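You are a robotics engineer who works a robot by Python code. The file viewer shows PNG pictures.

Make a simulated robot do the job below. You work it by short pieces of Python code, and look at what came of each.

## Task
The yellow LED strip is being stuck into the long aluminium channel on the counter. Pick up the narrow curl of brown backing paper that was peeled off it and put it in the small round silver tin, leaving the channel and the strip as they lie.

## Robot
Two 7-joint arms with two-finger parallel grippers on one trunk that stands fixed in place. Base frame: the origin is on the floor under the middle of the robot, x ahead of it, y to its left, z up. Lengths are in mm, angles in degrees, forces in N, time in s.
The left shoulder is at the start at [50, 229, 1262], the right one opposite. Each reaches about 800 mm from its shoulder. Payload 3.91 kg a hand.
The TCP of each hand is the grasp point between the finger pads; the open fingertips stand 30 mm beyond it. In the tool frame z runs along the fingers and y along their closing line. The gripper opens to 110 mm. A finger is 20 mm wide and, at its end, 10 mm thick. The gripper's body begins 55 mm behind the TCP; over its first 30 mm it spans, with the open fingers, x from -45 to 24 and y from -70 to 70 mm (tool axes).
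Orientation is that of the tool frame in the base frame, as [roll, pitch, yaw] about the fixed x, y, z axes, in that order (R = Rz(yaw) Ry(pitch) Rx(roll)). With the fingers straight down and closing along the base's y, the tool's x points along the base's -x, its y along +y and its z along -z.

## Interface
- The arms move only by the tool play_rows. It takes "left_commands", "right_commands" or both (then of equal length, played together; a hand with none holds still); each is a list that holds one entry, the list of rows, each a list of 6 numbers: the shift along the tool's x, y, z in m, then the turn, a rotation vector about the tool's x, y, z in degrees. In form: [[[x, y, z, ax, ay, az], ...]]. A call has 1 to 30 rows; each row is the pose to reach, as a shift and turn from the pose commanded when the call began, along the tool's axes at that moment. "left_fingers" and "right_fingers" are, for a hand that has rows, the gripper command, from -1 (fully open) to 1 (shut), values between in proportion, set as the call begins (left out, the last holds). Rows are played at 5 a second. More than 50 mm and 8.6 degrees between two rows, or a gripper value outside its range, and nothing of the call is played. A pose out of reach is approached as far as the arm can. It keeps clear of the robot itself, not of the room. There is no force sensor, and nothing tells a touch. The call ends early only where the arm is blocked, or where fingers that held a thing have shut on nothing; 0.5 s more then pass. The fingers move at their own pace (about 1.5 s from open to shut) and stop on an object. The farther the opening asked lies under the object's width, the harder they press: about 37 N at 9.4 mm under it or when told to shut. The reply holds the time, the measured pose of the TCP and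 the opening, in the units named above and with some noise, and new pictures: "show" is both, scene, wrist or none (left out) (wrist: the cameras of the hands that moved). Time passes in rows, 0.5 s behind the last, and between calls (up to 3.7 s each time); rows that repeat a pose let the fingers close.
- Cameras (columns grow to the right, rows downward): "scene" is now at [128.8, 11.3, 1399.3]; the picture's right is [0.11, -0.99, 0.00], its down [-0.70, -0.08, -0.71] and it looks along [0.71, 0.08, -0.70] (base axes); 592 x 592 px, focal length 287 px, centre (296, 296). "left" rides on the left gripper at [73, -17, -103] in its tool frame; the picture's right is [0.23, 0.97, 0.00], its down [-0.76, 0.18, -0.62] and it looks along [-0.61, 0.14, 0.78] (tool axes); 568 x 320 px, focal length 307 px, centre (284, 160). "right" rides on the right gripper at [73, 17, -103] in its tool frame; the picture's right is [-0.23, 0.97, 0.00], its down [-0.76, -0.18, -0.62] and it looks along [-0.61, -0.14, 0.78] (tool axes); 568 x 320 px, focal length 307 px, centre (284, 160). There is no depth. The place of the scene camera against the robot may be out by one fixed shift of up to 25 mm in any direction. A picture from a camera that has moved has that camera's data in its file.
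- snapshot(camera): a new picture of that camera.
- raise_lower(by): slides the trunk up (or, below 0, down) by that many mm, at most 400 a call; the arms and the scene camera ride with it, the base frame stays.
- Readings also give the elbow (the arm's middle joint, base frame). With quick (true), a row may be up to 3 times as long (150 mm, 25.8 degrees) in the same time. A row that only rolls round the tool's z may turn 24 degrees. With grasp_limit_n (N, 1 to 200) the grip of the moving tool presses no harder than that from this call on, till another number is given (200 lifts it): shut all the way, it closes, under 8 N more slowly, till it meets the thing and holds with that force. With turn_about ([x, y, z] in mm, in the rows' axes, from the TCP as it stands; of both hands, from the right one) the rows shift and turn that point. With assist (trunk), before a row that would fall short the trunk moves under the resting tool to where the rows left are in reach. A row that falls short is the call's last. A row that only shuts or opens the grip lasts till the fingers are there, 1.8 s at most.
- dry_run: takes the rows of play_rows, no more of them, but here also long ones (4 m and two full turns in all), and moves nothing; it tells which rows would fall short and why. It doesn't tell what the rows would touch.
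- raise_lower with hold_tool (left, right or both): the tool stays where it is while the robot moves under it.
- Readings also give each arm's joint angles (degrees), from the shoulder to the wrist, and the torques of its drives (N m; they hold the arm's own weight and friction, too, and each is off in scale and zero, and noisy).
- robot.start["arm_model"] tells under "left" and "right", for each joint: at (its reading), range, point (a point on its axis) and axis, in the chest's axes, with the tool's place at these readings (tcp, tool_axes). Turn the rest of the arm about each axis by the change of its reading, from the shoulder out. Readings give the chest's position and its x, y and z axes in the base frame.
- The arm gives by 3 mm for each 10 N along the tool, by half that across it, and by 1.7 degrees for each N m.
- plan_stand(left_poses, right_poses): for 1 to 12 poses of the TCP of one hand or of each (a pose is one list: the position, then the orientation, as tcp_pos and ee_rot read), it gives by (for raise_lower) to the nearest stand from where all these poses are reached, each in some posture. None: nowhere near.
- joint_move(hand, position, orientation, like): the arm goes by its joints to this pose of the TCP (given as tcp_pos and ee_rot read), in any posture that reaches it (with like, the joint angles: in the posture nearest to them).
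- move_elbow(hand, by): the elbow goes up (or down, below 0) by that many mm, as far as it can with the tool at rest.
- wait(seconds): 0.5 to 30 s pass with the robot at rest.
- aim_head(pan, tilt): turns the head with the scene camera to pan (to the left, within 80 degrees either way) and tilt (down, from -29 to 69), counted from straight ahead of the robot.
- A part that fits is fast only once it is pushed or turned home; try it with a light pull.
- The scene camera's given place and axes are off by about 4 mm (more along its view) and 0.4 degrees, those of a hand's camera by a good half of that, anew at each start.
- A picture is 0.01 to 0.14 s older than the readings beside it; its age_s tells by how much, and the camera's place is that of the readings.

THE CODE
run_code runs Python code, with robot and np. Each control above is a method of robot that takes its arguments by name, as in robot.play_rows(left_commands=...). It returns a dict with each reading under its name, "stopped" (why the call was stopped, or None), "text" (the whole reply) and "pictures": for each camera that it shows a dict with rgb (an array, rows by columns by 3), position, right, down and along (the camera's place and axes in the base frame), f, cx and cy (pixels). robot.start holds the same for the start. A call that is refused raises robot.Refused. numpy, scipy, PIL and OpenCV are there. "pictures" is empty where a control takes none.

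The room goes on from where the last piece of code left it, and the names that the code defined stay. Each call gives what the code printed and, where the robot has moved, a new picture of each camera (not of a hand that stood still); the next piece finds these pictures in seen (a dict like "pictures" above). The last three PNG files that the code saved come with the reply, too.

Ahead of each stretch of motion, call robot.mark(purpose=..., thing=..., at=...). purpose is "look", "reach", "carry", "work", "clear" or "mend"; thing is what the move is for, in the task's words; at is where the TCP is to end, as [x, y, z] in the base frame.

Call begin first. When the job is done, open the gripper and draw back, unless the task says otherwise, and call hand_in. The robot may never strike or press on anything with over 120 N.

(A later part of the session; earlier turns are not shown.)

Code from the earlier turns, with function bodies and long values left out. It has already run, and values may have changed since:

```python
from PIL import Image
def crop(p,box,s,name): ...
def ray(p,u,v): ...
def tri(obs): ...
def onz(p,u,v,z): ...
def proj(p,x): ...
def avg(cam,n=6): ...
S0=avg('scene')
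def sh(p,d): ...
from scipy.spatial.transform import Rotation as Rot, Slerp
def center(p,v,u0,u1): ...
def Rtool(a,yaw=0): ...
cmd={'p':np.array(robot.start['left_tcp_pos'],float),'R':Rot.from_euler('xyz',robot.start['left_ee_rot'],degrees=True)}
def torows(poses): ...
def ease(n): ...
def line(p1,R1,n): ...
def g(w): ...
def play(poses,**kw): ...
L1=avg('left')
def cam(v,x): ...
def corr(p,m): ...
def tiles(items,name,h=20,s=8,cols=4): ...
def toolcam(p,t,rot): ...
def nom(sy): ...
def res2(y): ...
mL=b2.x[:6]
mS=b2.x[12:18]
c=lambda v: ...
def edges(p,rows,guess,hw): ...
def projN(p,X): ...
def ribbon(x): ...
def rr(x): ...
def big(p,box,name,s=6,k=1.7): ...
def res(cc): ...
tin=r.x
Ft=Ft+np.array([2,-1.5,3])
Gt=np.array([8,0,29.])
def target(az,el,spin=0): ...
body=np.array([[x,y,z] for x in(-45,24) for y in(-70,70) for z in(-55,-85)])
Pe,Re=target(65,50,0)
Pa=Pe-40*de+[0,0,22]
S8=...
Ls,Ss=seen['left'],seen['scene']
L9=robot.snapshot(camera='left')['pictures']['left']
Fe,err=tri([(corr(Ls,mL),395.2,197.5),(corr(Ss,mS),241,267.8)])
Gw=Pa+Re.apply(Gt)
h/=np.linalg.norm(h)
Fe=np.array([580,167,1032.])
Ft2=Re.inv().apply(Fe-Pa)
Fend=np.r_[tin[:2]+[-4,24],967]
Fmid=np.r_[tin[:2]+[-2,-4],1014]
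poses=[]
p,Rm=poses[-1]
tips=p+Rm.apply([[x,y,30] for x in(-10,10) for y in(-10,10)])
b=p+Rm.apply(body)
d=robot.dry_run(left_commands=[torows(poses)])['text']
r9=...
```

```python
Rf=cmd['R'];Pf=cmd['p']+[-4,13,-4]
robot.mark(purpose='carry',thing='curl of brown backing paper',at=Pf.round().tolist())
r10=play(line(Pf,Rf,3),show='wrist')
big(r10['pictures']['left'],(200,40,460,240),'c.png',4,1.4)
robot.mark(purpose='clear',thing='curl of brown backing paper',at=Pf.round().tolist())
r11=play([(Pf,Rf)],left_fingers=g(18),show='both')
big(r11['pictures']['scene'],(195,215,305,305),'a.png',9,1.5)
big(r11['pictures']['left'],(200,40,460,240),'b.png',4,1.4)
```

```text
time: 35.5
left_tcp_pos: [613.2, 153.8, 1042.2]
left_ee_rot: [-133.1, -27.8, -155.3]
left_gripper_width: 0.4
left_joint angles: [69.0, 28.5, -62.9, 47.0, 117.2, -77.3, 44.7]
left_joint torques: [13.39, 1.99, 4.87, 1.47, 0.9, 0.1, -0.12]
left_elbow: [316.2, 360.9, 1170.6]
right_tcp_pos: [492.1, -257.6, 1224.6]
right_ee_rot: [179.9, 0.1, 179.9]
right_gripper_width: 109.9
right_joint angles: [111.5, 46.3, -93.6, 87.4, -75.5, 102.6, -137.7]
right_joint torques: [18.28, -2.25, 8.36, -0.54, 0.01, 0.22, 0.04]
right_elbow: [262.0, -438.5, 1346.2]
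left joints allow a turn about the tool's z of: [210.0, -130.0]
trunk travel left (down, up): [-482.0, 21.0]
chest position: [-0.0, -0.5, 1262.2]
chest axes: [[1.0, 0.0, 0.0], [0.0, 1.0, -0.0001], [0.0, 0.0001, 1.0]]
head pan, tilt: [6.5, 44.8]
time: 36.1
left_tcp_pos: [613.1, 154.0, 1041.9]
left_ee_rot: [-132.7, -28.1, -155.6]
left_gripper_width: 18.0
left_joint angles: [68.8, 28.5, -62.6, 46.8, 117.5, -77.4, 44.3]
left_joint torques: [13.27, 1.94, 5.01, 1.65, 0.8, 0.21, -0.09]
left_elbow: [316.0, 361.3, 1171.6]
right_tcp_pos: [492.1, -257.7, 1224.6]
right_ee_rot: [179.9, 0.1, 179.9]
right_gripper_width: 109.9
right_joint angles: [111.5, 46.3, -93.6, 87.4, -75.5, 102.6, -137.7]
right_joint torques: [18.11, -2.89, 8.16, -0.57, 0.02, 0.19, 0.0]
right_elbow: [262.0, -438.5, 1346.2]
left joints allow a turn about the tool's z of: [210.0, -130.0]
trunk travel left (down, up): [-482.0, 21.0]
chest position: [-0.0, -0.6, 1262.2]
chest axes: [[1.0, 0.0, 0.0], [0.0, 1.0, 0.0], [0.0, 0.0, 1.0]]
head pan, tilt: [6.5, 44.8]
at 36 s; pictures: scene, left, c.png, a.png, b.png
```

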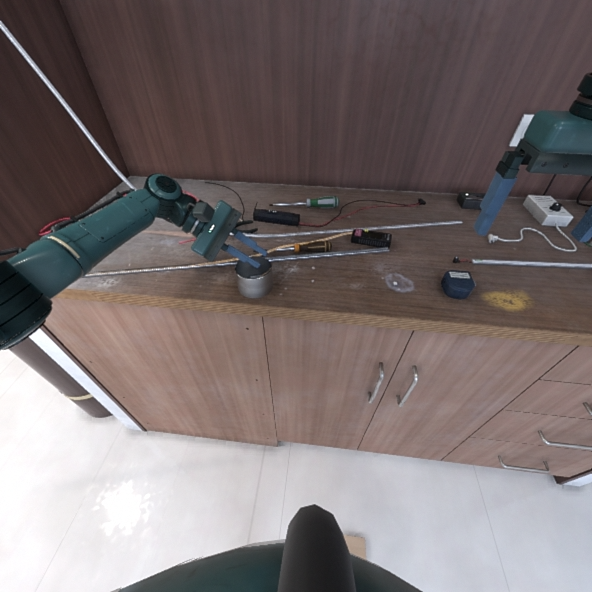

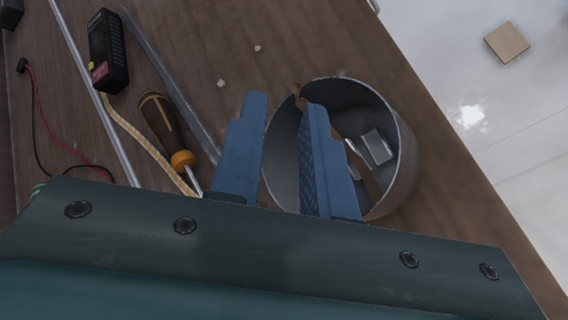

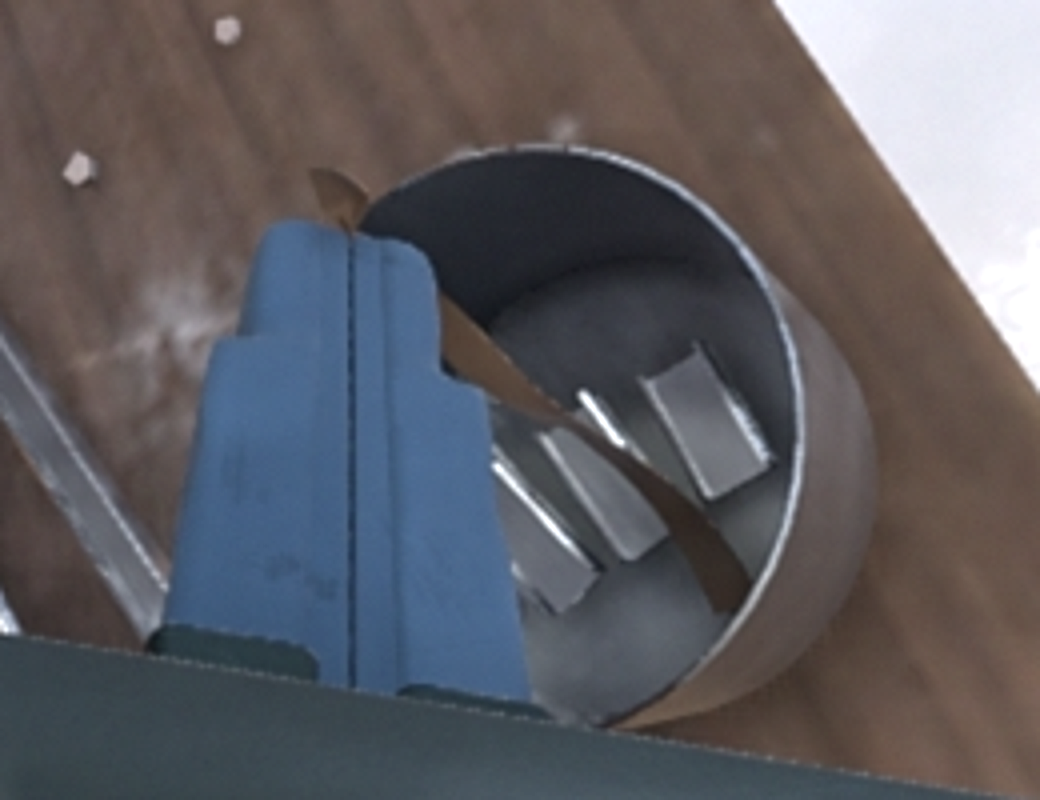

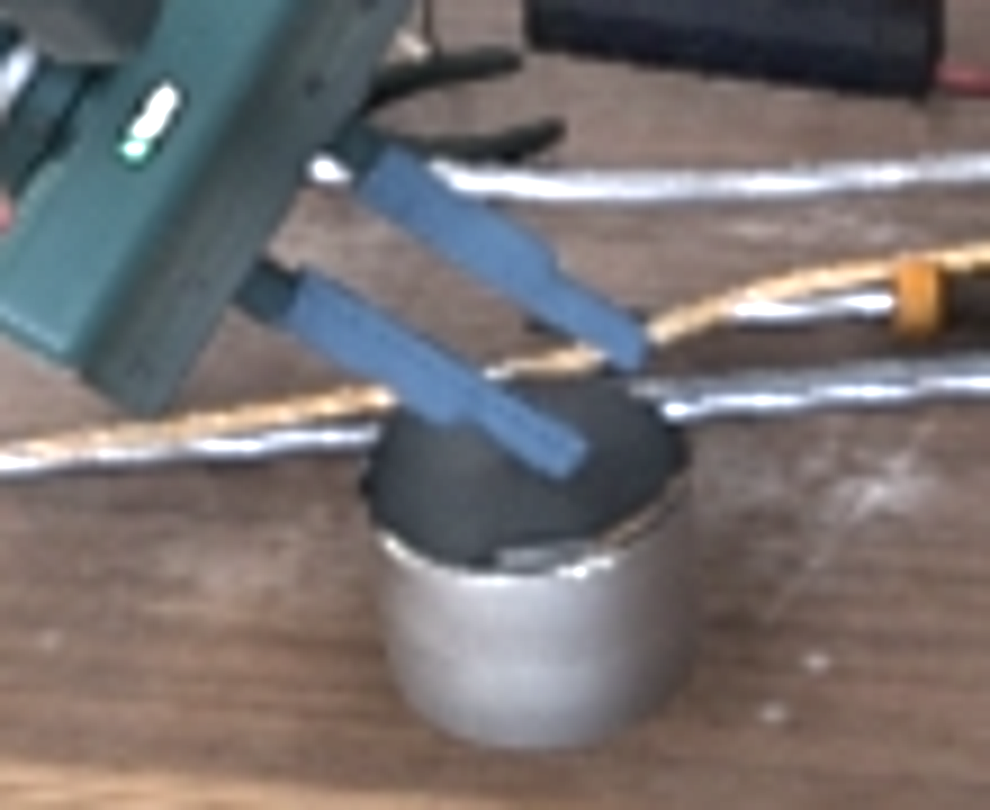

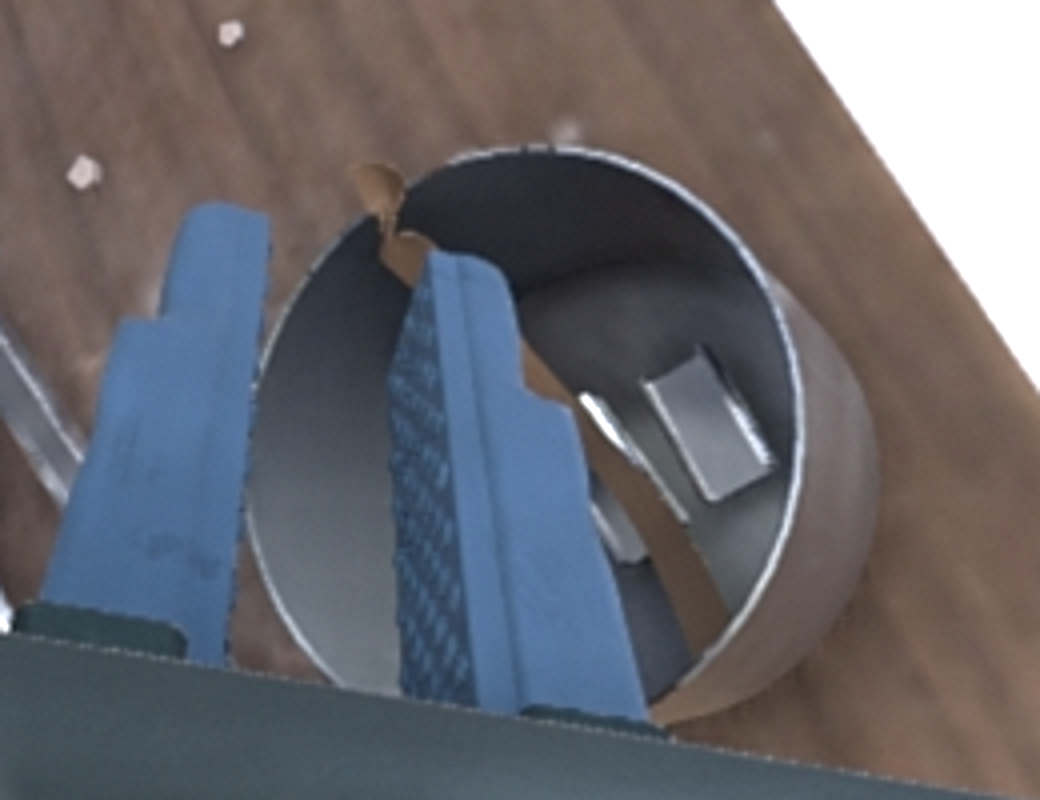

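```python
L10=avg('left');S10=avg('scene',8)
big(S10,(230,245,290,300),'a.png',16,1.7)
big(L10,(265,60,345,130),'b.png',12,1.7)
Lc=corr(L10,mL)
for u in((287.5,82),(297,80.7),(300.7,85),(296,94),(300,101)):
    for z in(1007,1012):
        x=onz(Lc,*u,z);print(u,x,np.linalg.norm(x[:2]-tin[:2]).round(1))
for u in((312,80.5),(278,108),(340,77),(399,140),(262,160)):
    x=onz(Lc,*u,1007);print('rim',x,np.linalg.norm(x[:2]-tin[:2]).round(1))
print(onz(Lc,378,200,957))
```

```text
(287.5, 82) [ 611.1  105.  1007. ] 44.8
(287.5, 82) [ 609.4  108.4 1012. ] 41.4
(297, 80.7) [ 605.7  108.2 1007. ] 41.8
(297, 80.7) [ 604.2  111.5 1012. ] 38.7
(300.7, 85) [ 604.9  112.  1007. ] 38.1
(300.7, 85) [ 603.4  115.1 1012. ] 35.3
(296, 94) [ 609.7  114.8 1007. ] 35.0
(296, 94) [ 608.   117.8 1012. ] 32.0
(300, 101) [ 609.4  120.  1007. ] 29.8
(300, 101) [ 607.7  122.8 1012. ] 27.1
rim [ 598.1  114.  1007. ] 37.7
rim [ 623.3  115.1 1007. ] 37.2
rim [ 584.1  122.5 1007. ] 37.6
rim [ 575.  167. 1007.] 38.9
rim [ 646.3  136.9 1007. ] 38.6
[608.6 181.4 957. ]
at 36 s; pictures: a.png, b.png
```

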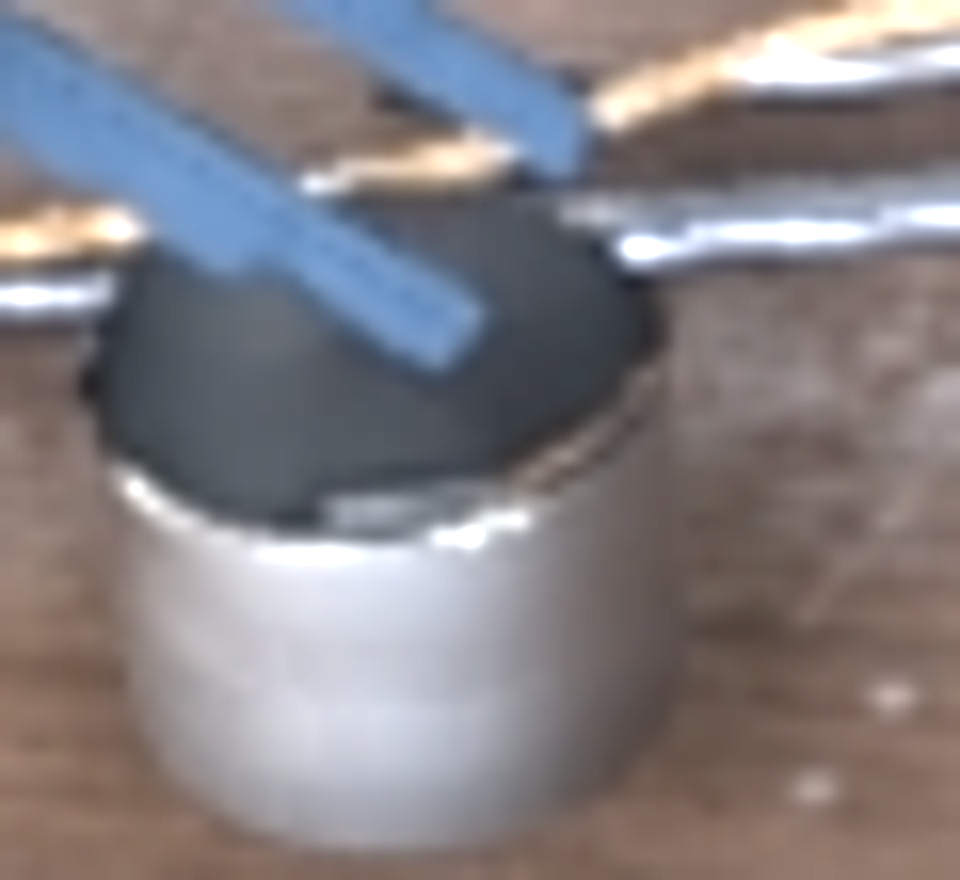

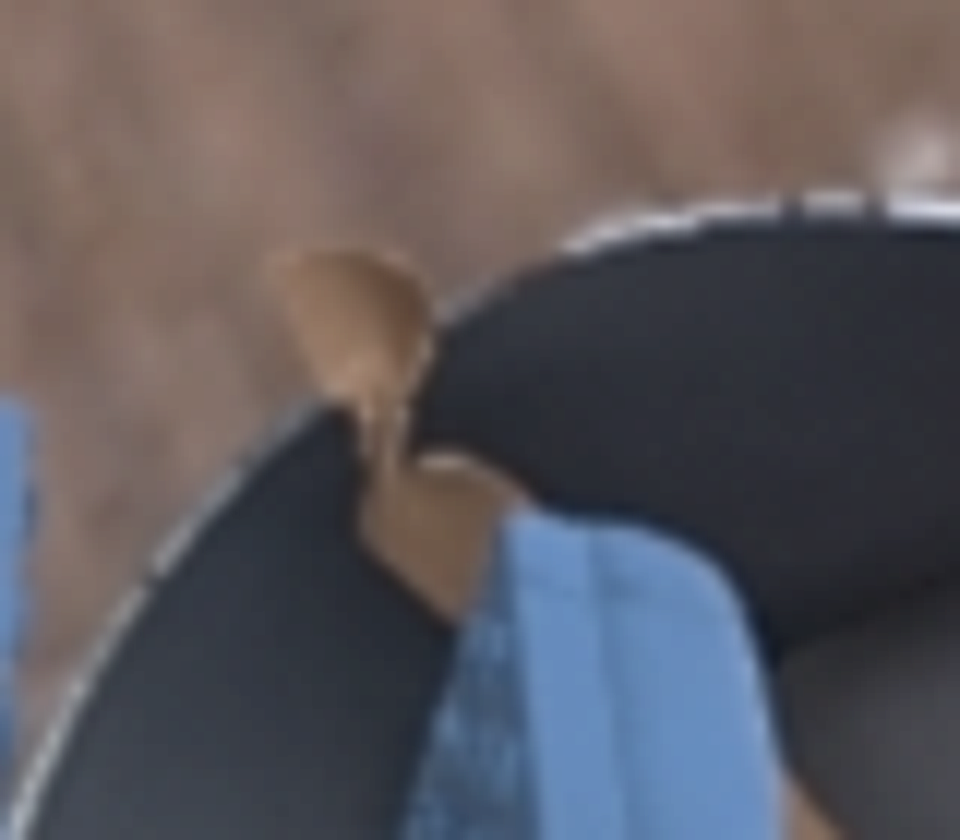

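```python
H=np.array([520,175,1180.]);poses=line(H,Rtool(5),11)
zs=np.r_[ease(8),1,1,1]
poses=[(np.r_[p[:2],Pf[2]+(H[2]-Pf[2])*(0.85*s+0.15*(i+1)/11)],Rm) for i,((p,Rm),s) in enumerate(zip(poses,zs))]
d=robot.dry_run(left_commands=[torows(poses)])['text'];print(d)
if 'every row is in reach' in d:
    robot.mark(purpose='clear',thing='small round silver tin',at=H.tolist())
    r12=play(poses,left_fingers=-1)
    L11=avg('left');S11=avg('scene')
    big(L11,(170,20,430,200),'b.png',4,1.5)
    a=np.vstack([S0['rgb'][215:310,180:420],S11['rgb'][215:310,180:420]])
    Image.fromarray(a).resize((1200,950),Image.BICUBIC).save('a.png')
```

```text
every row is in reach
Traceback (most recent call last):
  File "code28", line 8, in <module>
    r12=play(poses,left_fingers=-1)
  File "code6", line 9, in play
    r=robot.play_rows(left_commands=[torows(poses)],**kw)
Refused: row 6 steps farther than a row can; nothing moved
at 36 s; pictures: scene
```

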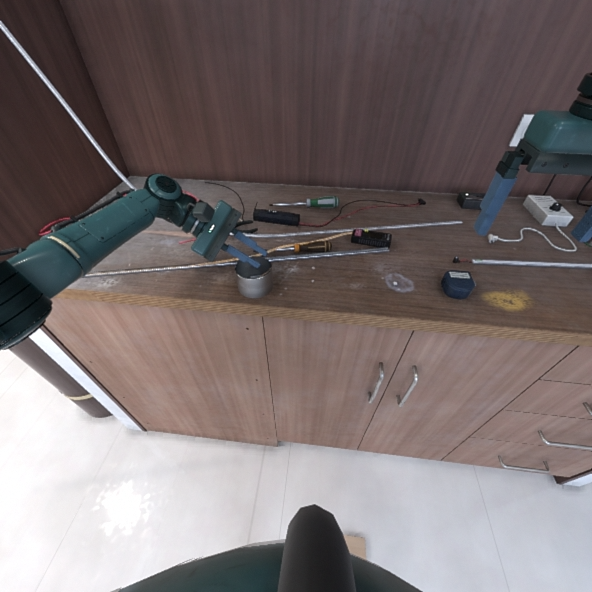

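```python
poses=line(H,Rtool(5),12)
zs=np.r_[ease(8),1,1,1,1]
poses=[(np.r_[p[:2],Pf[2]+(H[2]-Pf[2])*(0.85*s+0.15*(i+1)/12)],Rm) for i,((p,Rm),s) in enumerate(zip(poses,zs))]
robot.mark(purpose='clear',thing='small round silver tin',at=H.tolist())
r12=play(poses,left_fingers=-1)
L11=avg('left');S11=avg('scene')
big(L11,(150,20,410,200),'b.png',4,1.5)
a=np.vstack([S0['rgb'][215:310,180:420],S11['rgb'][215:310,180:420]])
Image.fromarray(a).resize((1200,950),Image.BICUBIC).save('a.png')
```

```text
time: 38.9
left_tcp_pos: [520.4, 175.7, 1178.7]
left_ee_rot: [-180.0, 5.1, -180.0]
left_gripper_width: 110.2
left_joint angles: [95.8, 35.7, -78.9, 87.2, 90.0, -101.5, 51.6]
left_joint torques: [11.99, 0.35, 6.28, -0.8, 0.05, 0.05, -0.11]
left_elbow: [312.7, 394.7, 1295.1]
right_tcp_pos: [492.1, -257.6, 1224.6]
right_ee_rot: [179.9, 0.1, 179.9]
right_gripper_width: 109.9
right_joint angles: [111.6, 46.2, -93.5, 87.3, -75.5, 102.7, -137.7]
right_joint torques: [18.3, -2.12, 8.19, -0.12, 0.03, 0.24, 0.03]
right_elbow: [264.5, -440.4, 1346.2]
left joints allow a turn about the tool's z of: [220.0, -120.0]
trunk travel left (down, up): [-482.0, 21.0]
chest position: [0.3, 0.8, 1261.4]
chest axes: [[1.0, 0.0, 0.0], [0.0, 1.0, -0.0001], [0.0, 0.0001, 1.0]]
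head pan, tilt: [6.5, 44.8]
at 39 s; pictures: scene, left, b.png, a.png
```

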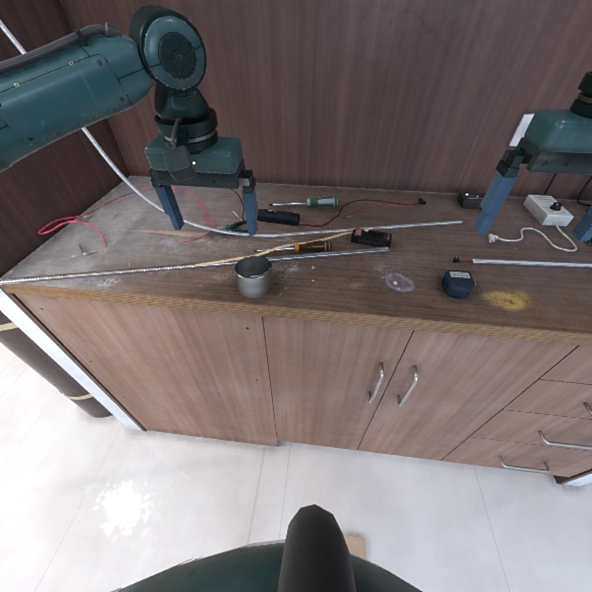

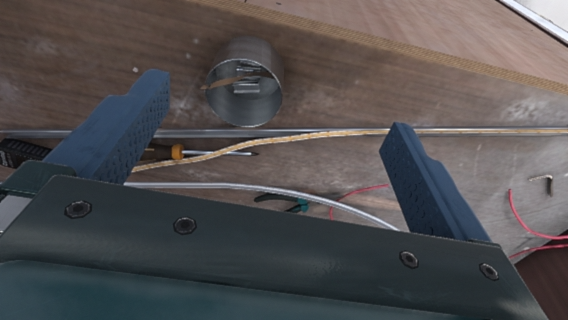

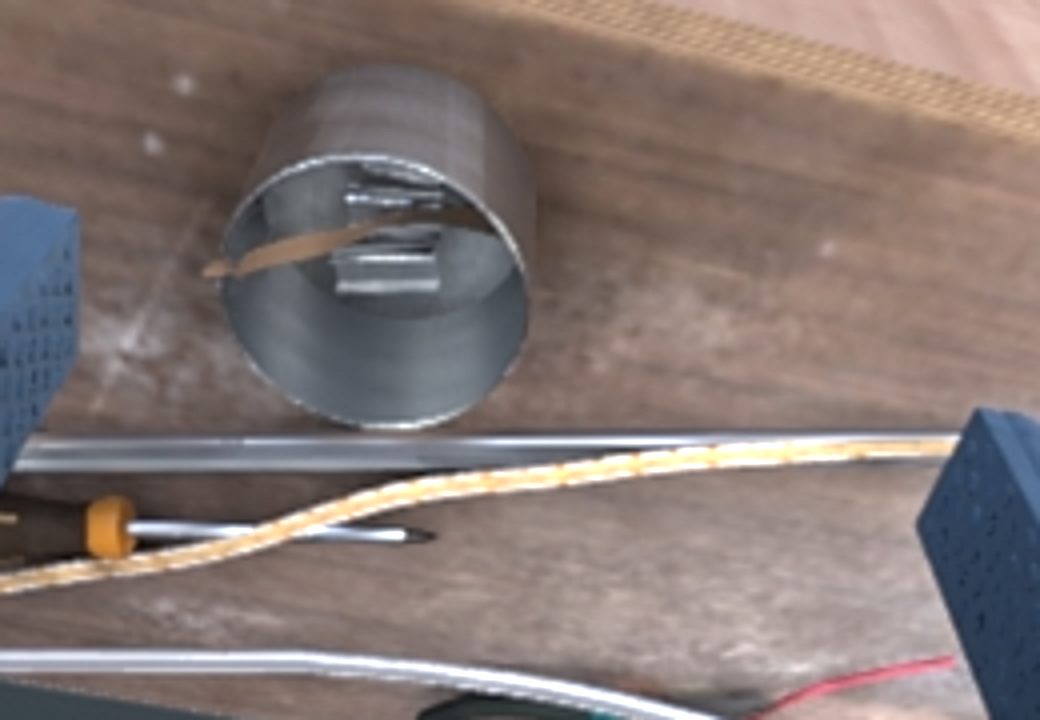

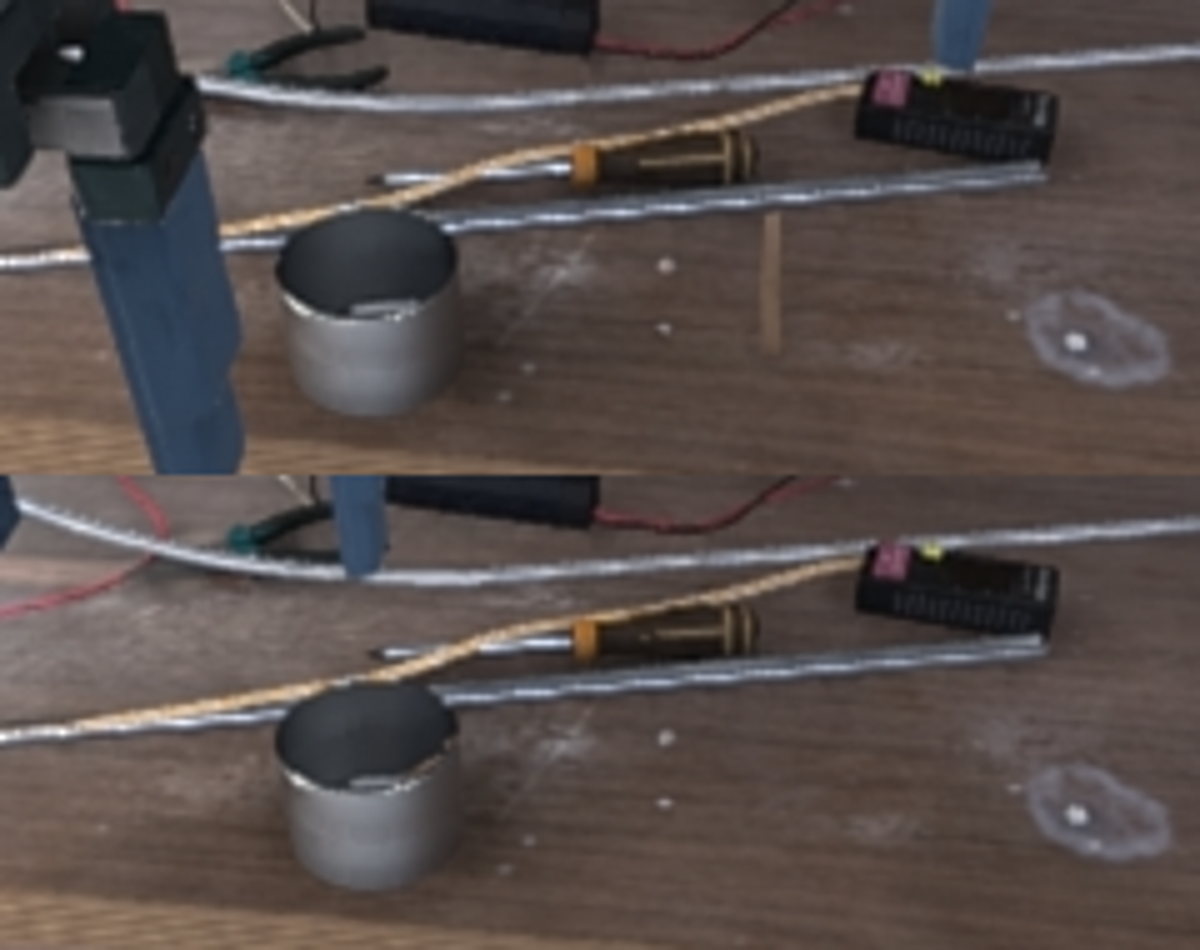

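```python
big(S11,(90,190,260,280),'a.png',7,1.3)
big(L1,(420,130,568,220),'b.png',8,1.5)
big(S8,(90,190,260,280),'c.png',7,1.3)
print(onz(corr(S11,mS),137,231,950),onz(corr(S11,mS),215,236,950))
```

```text
[800.3 540.5 950. ] [801.2 309.2 950. ]
at 39 s; pictures: a.png, b.png, c.png
```

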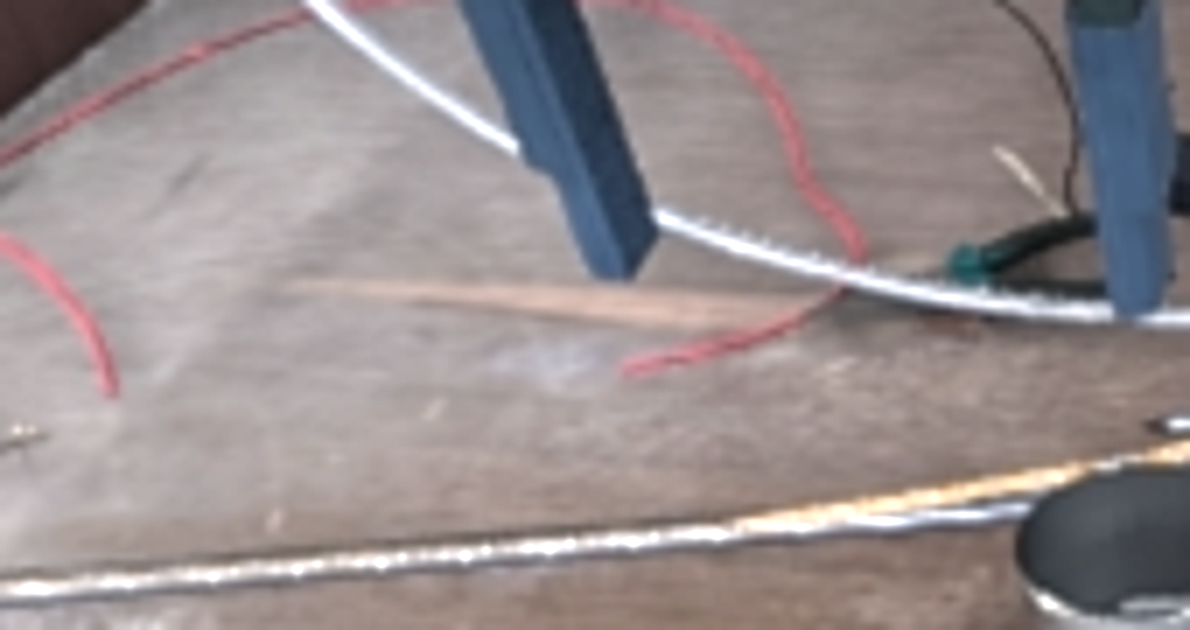

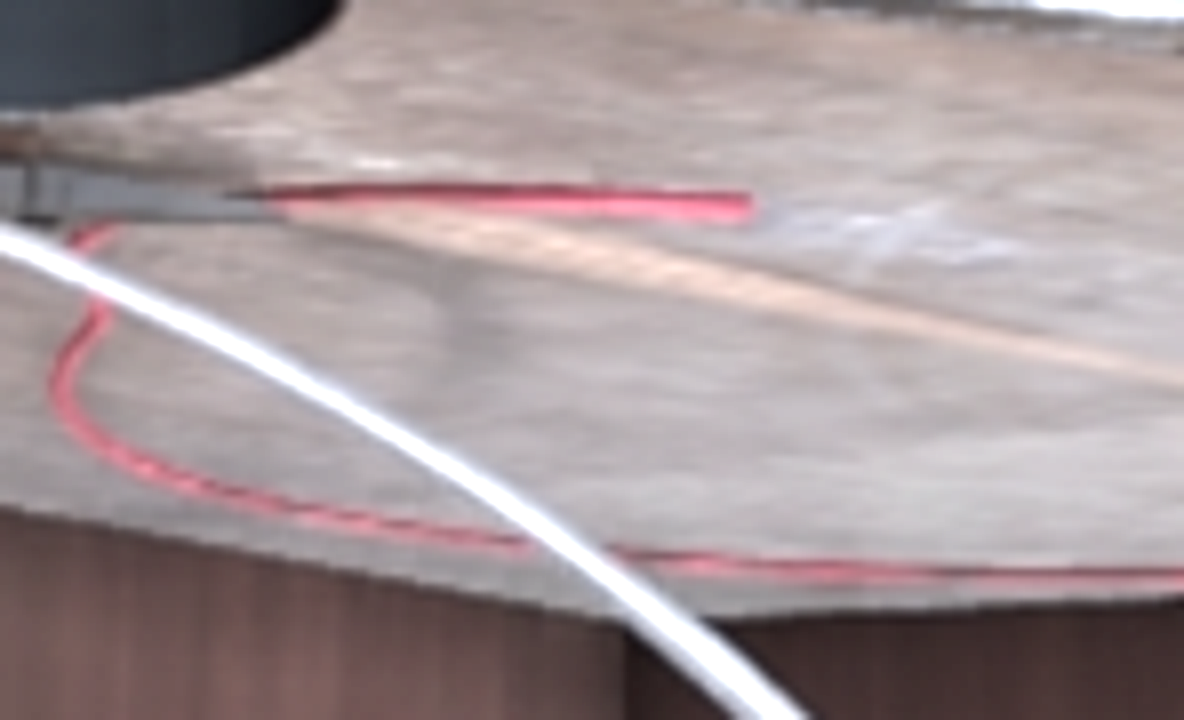

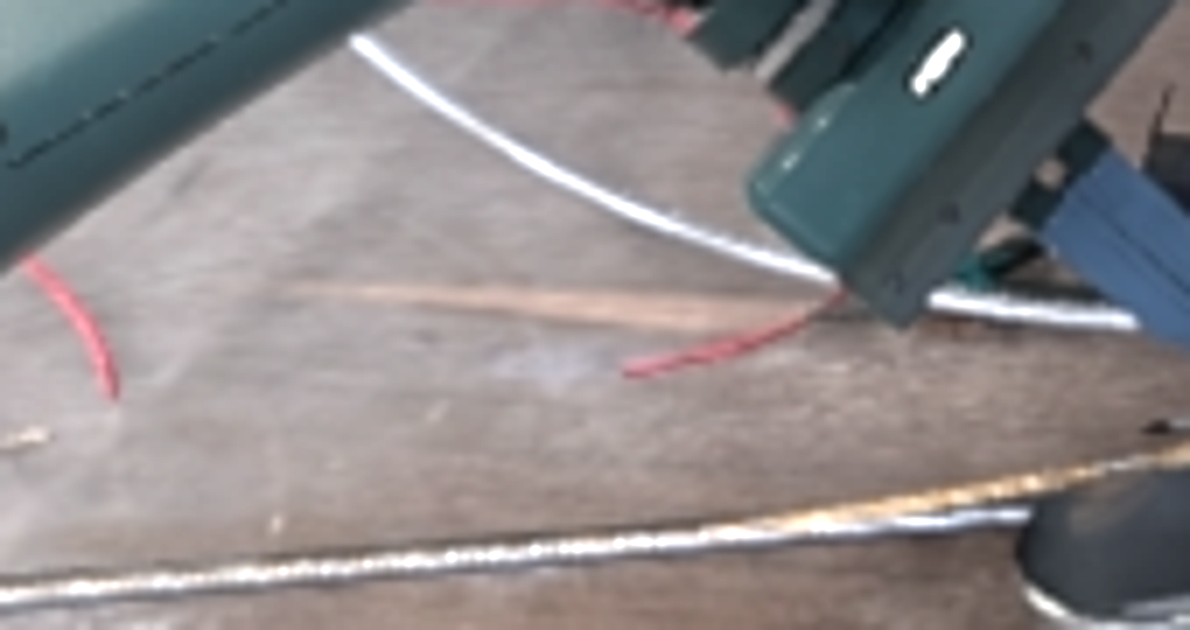

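Request:
hand_in()

```text
Handed in.
```

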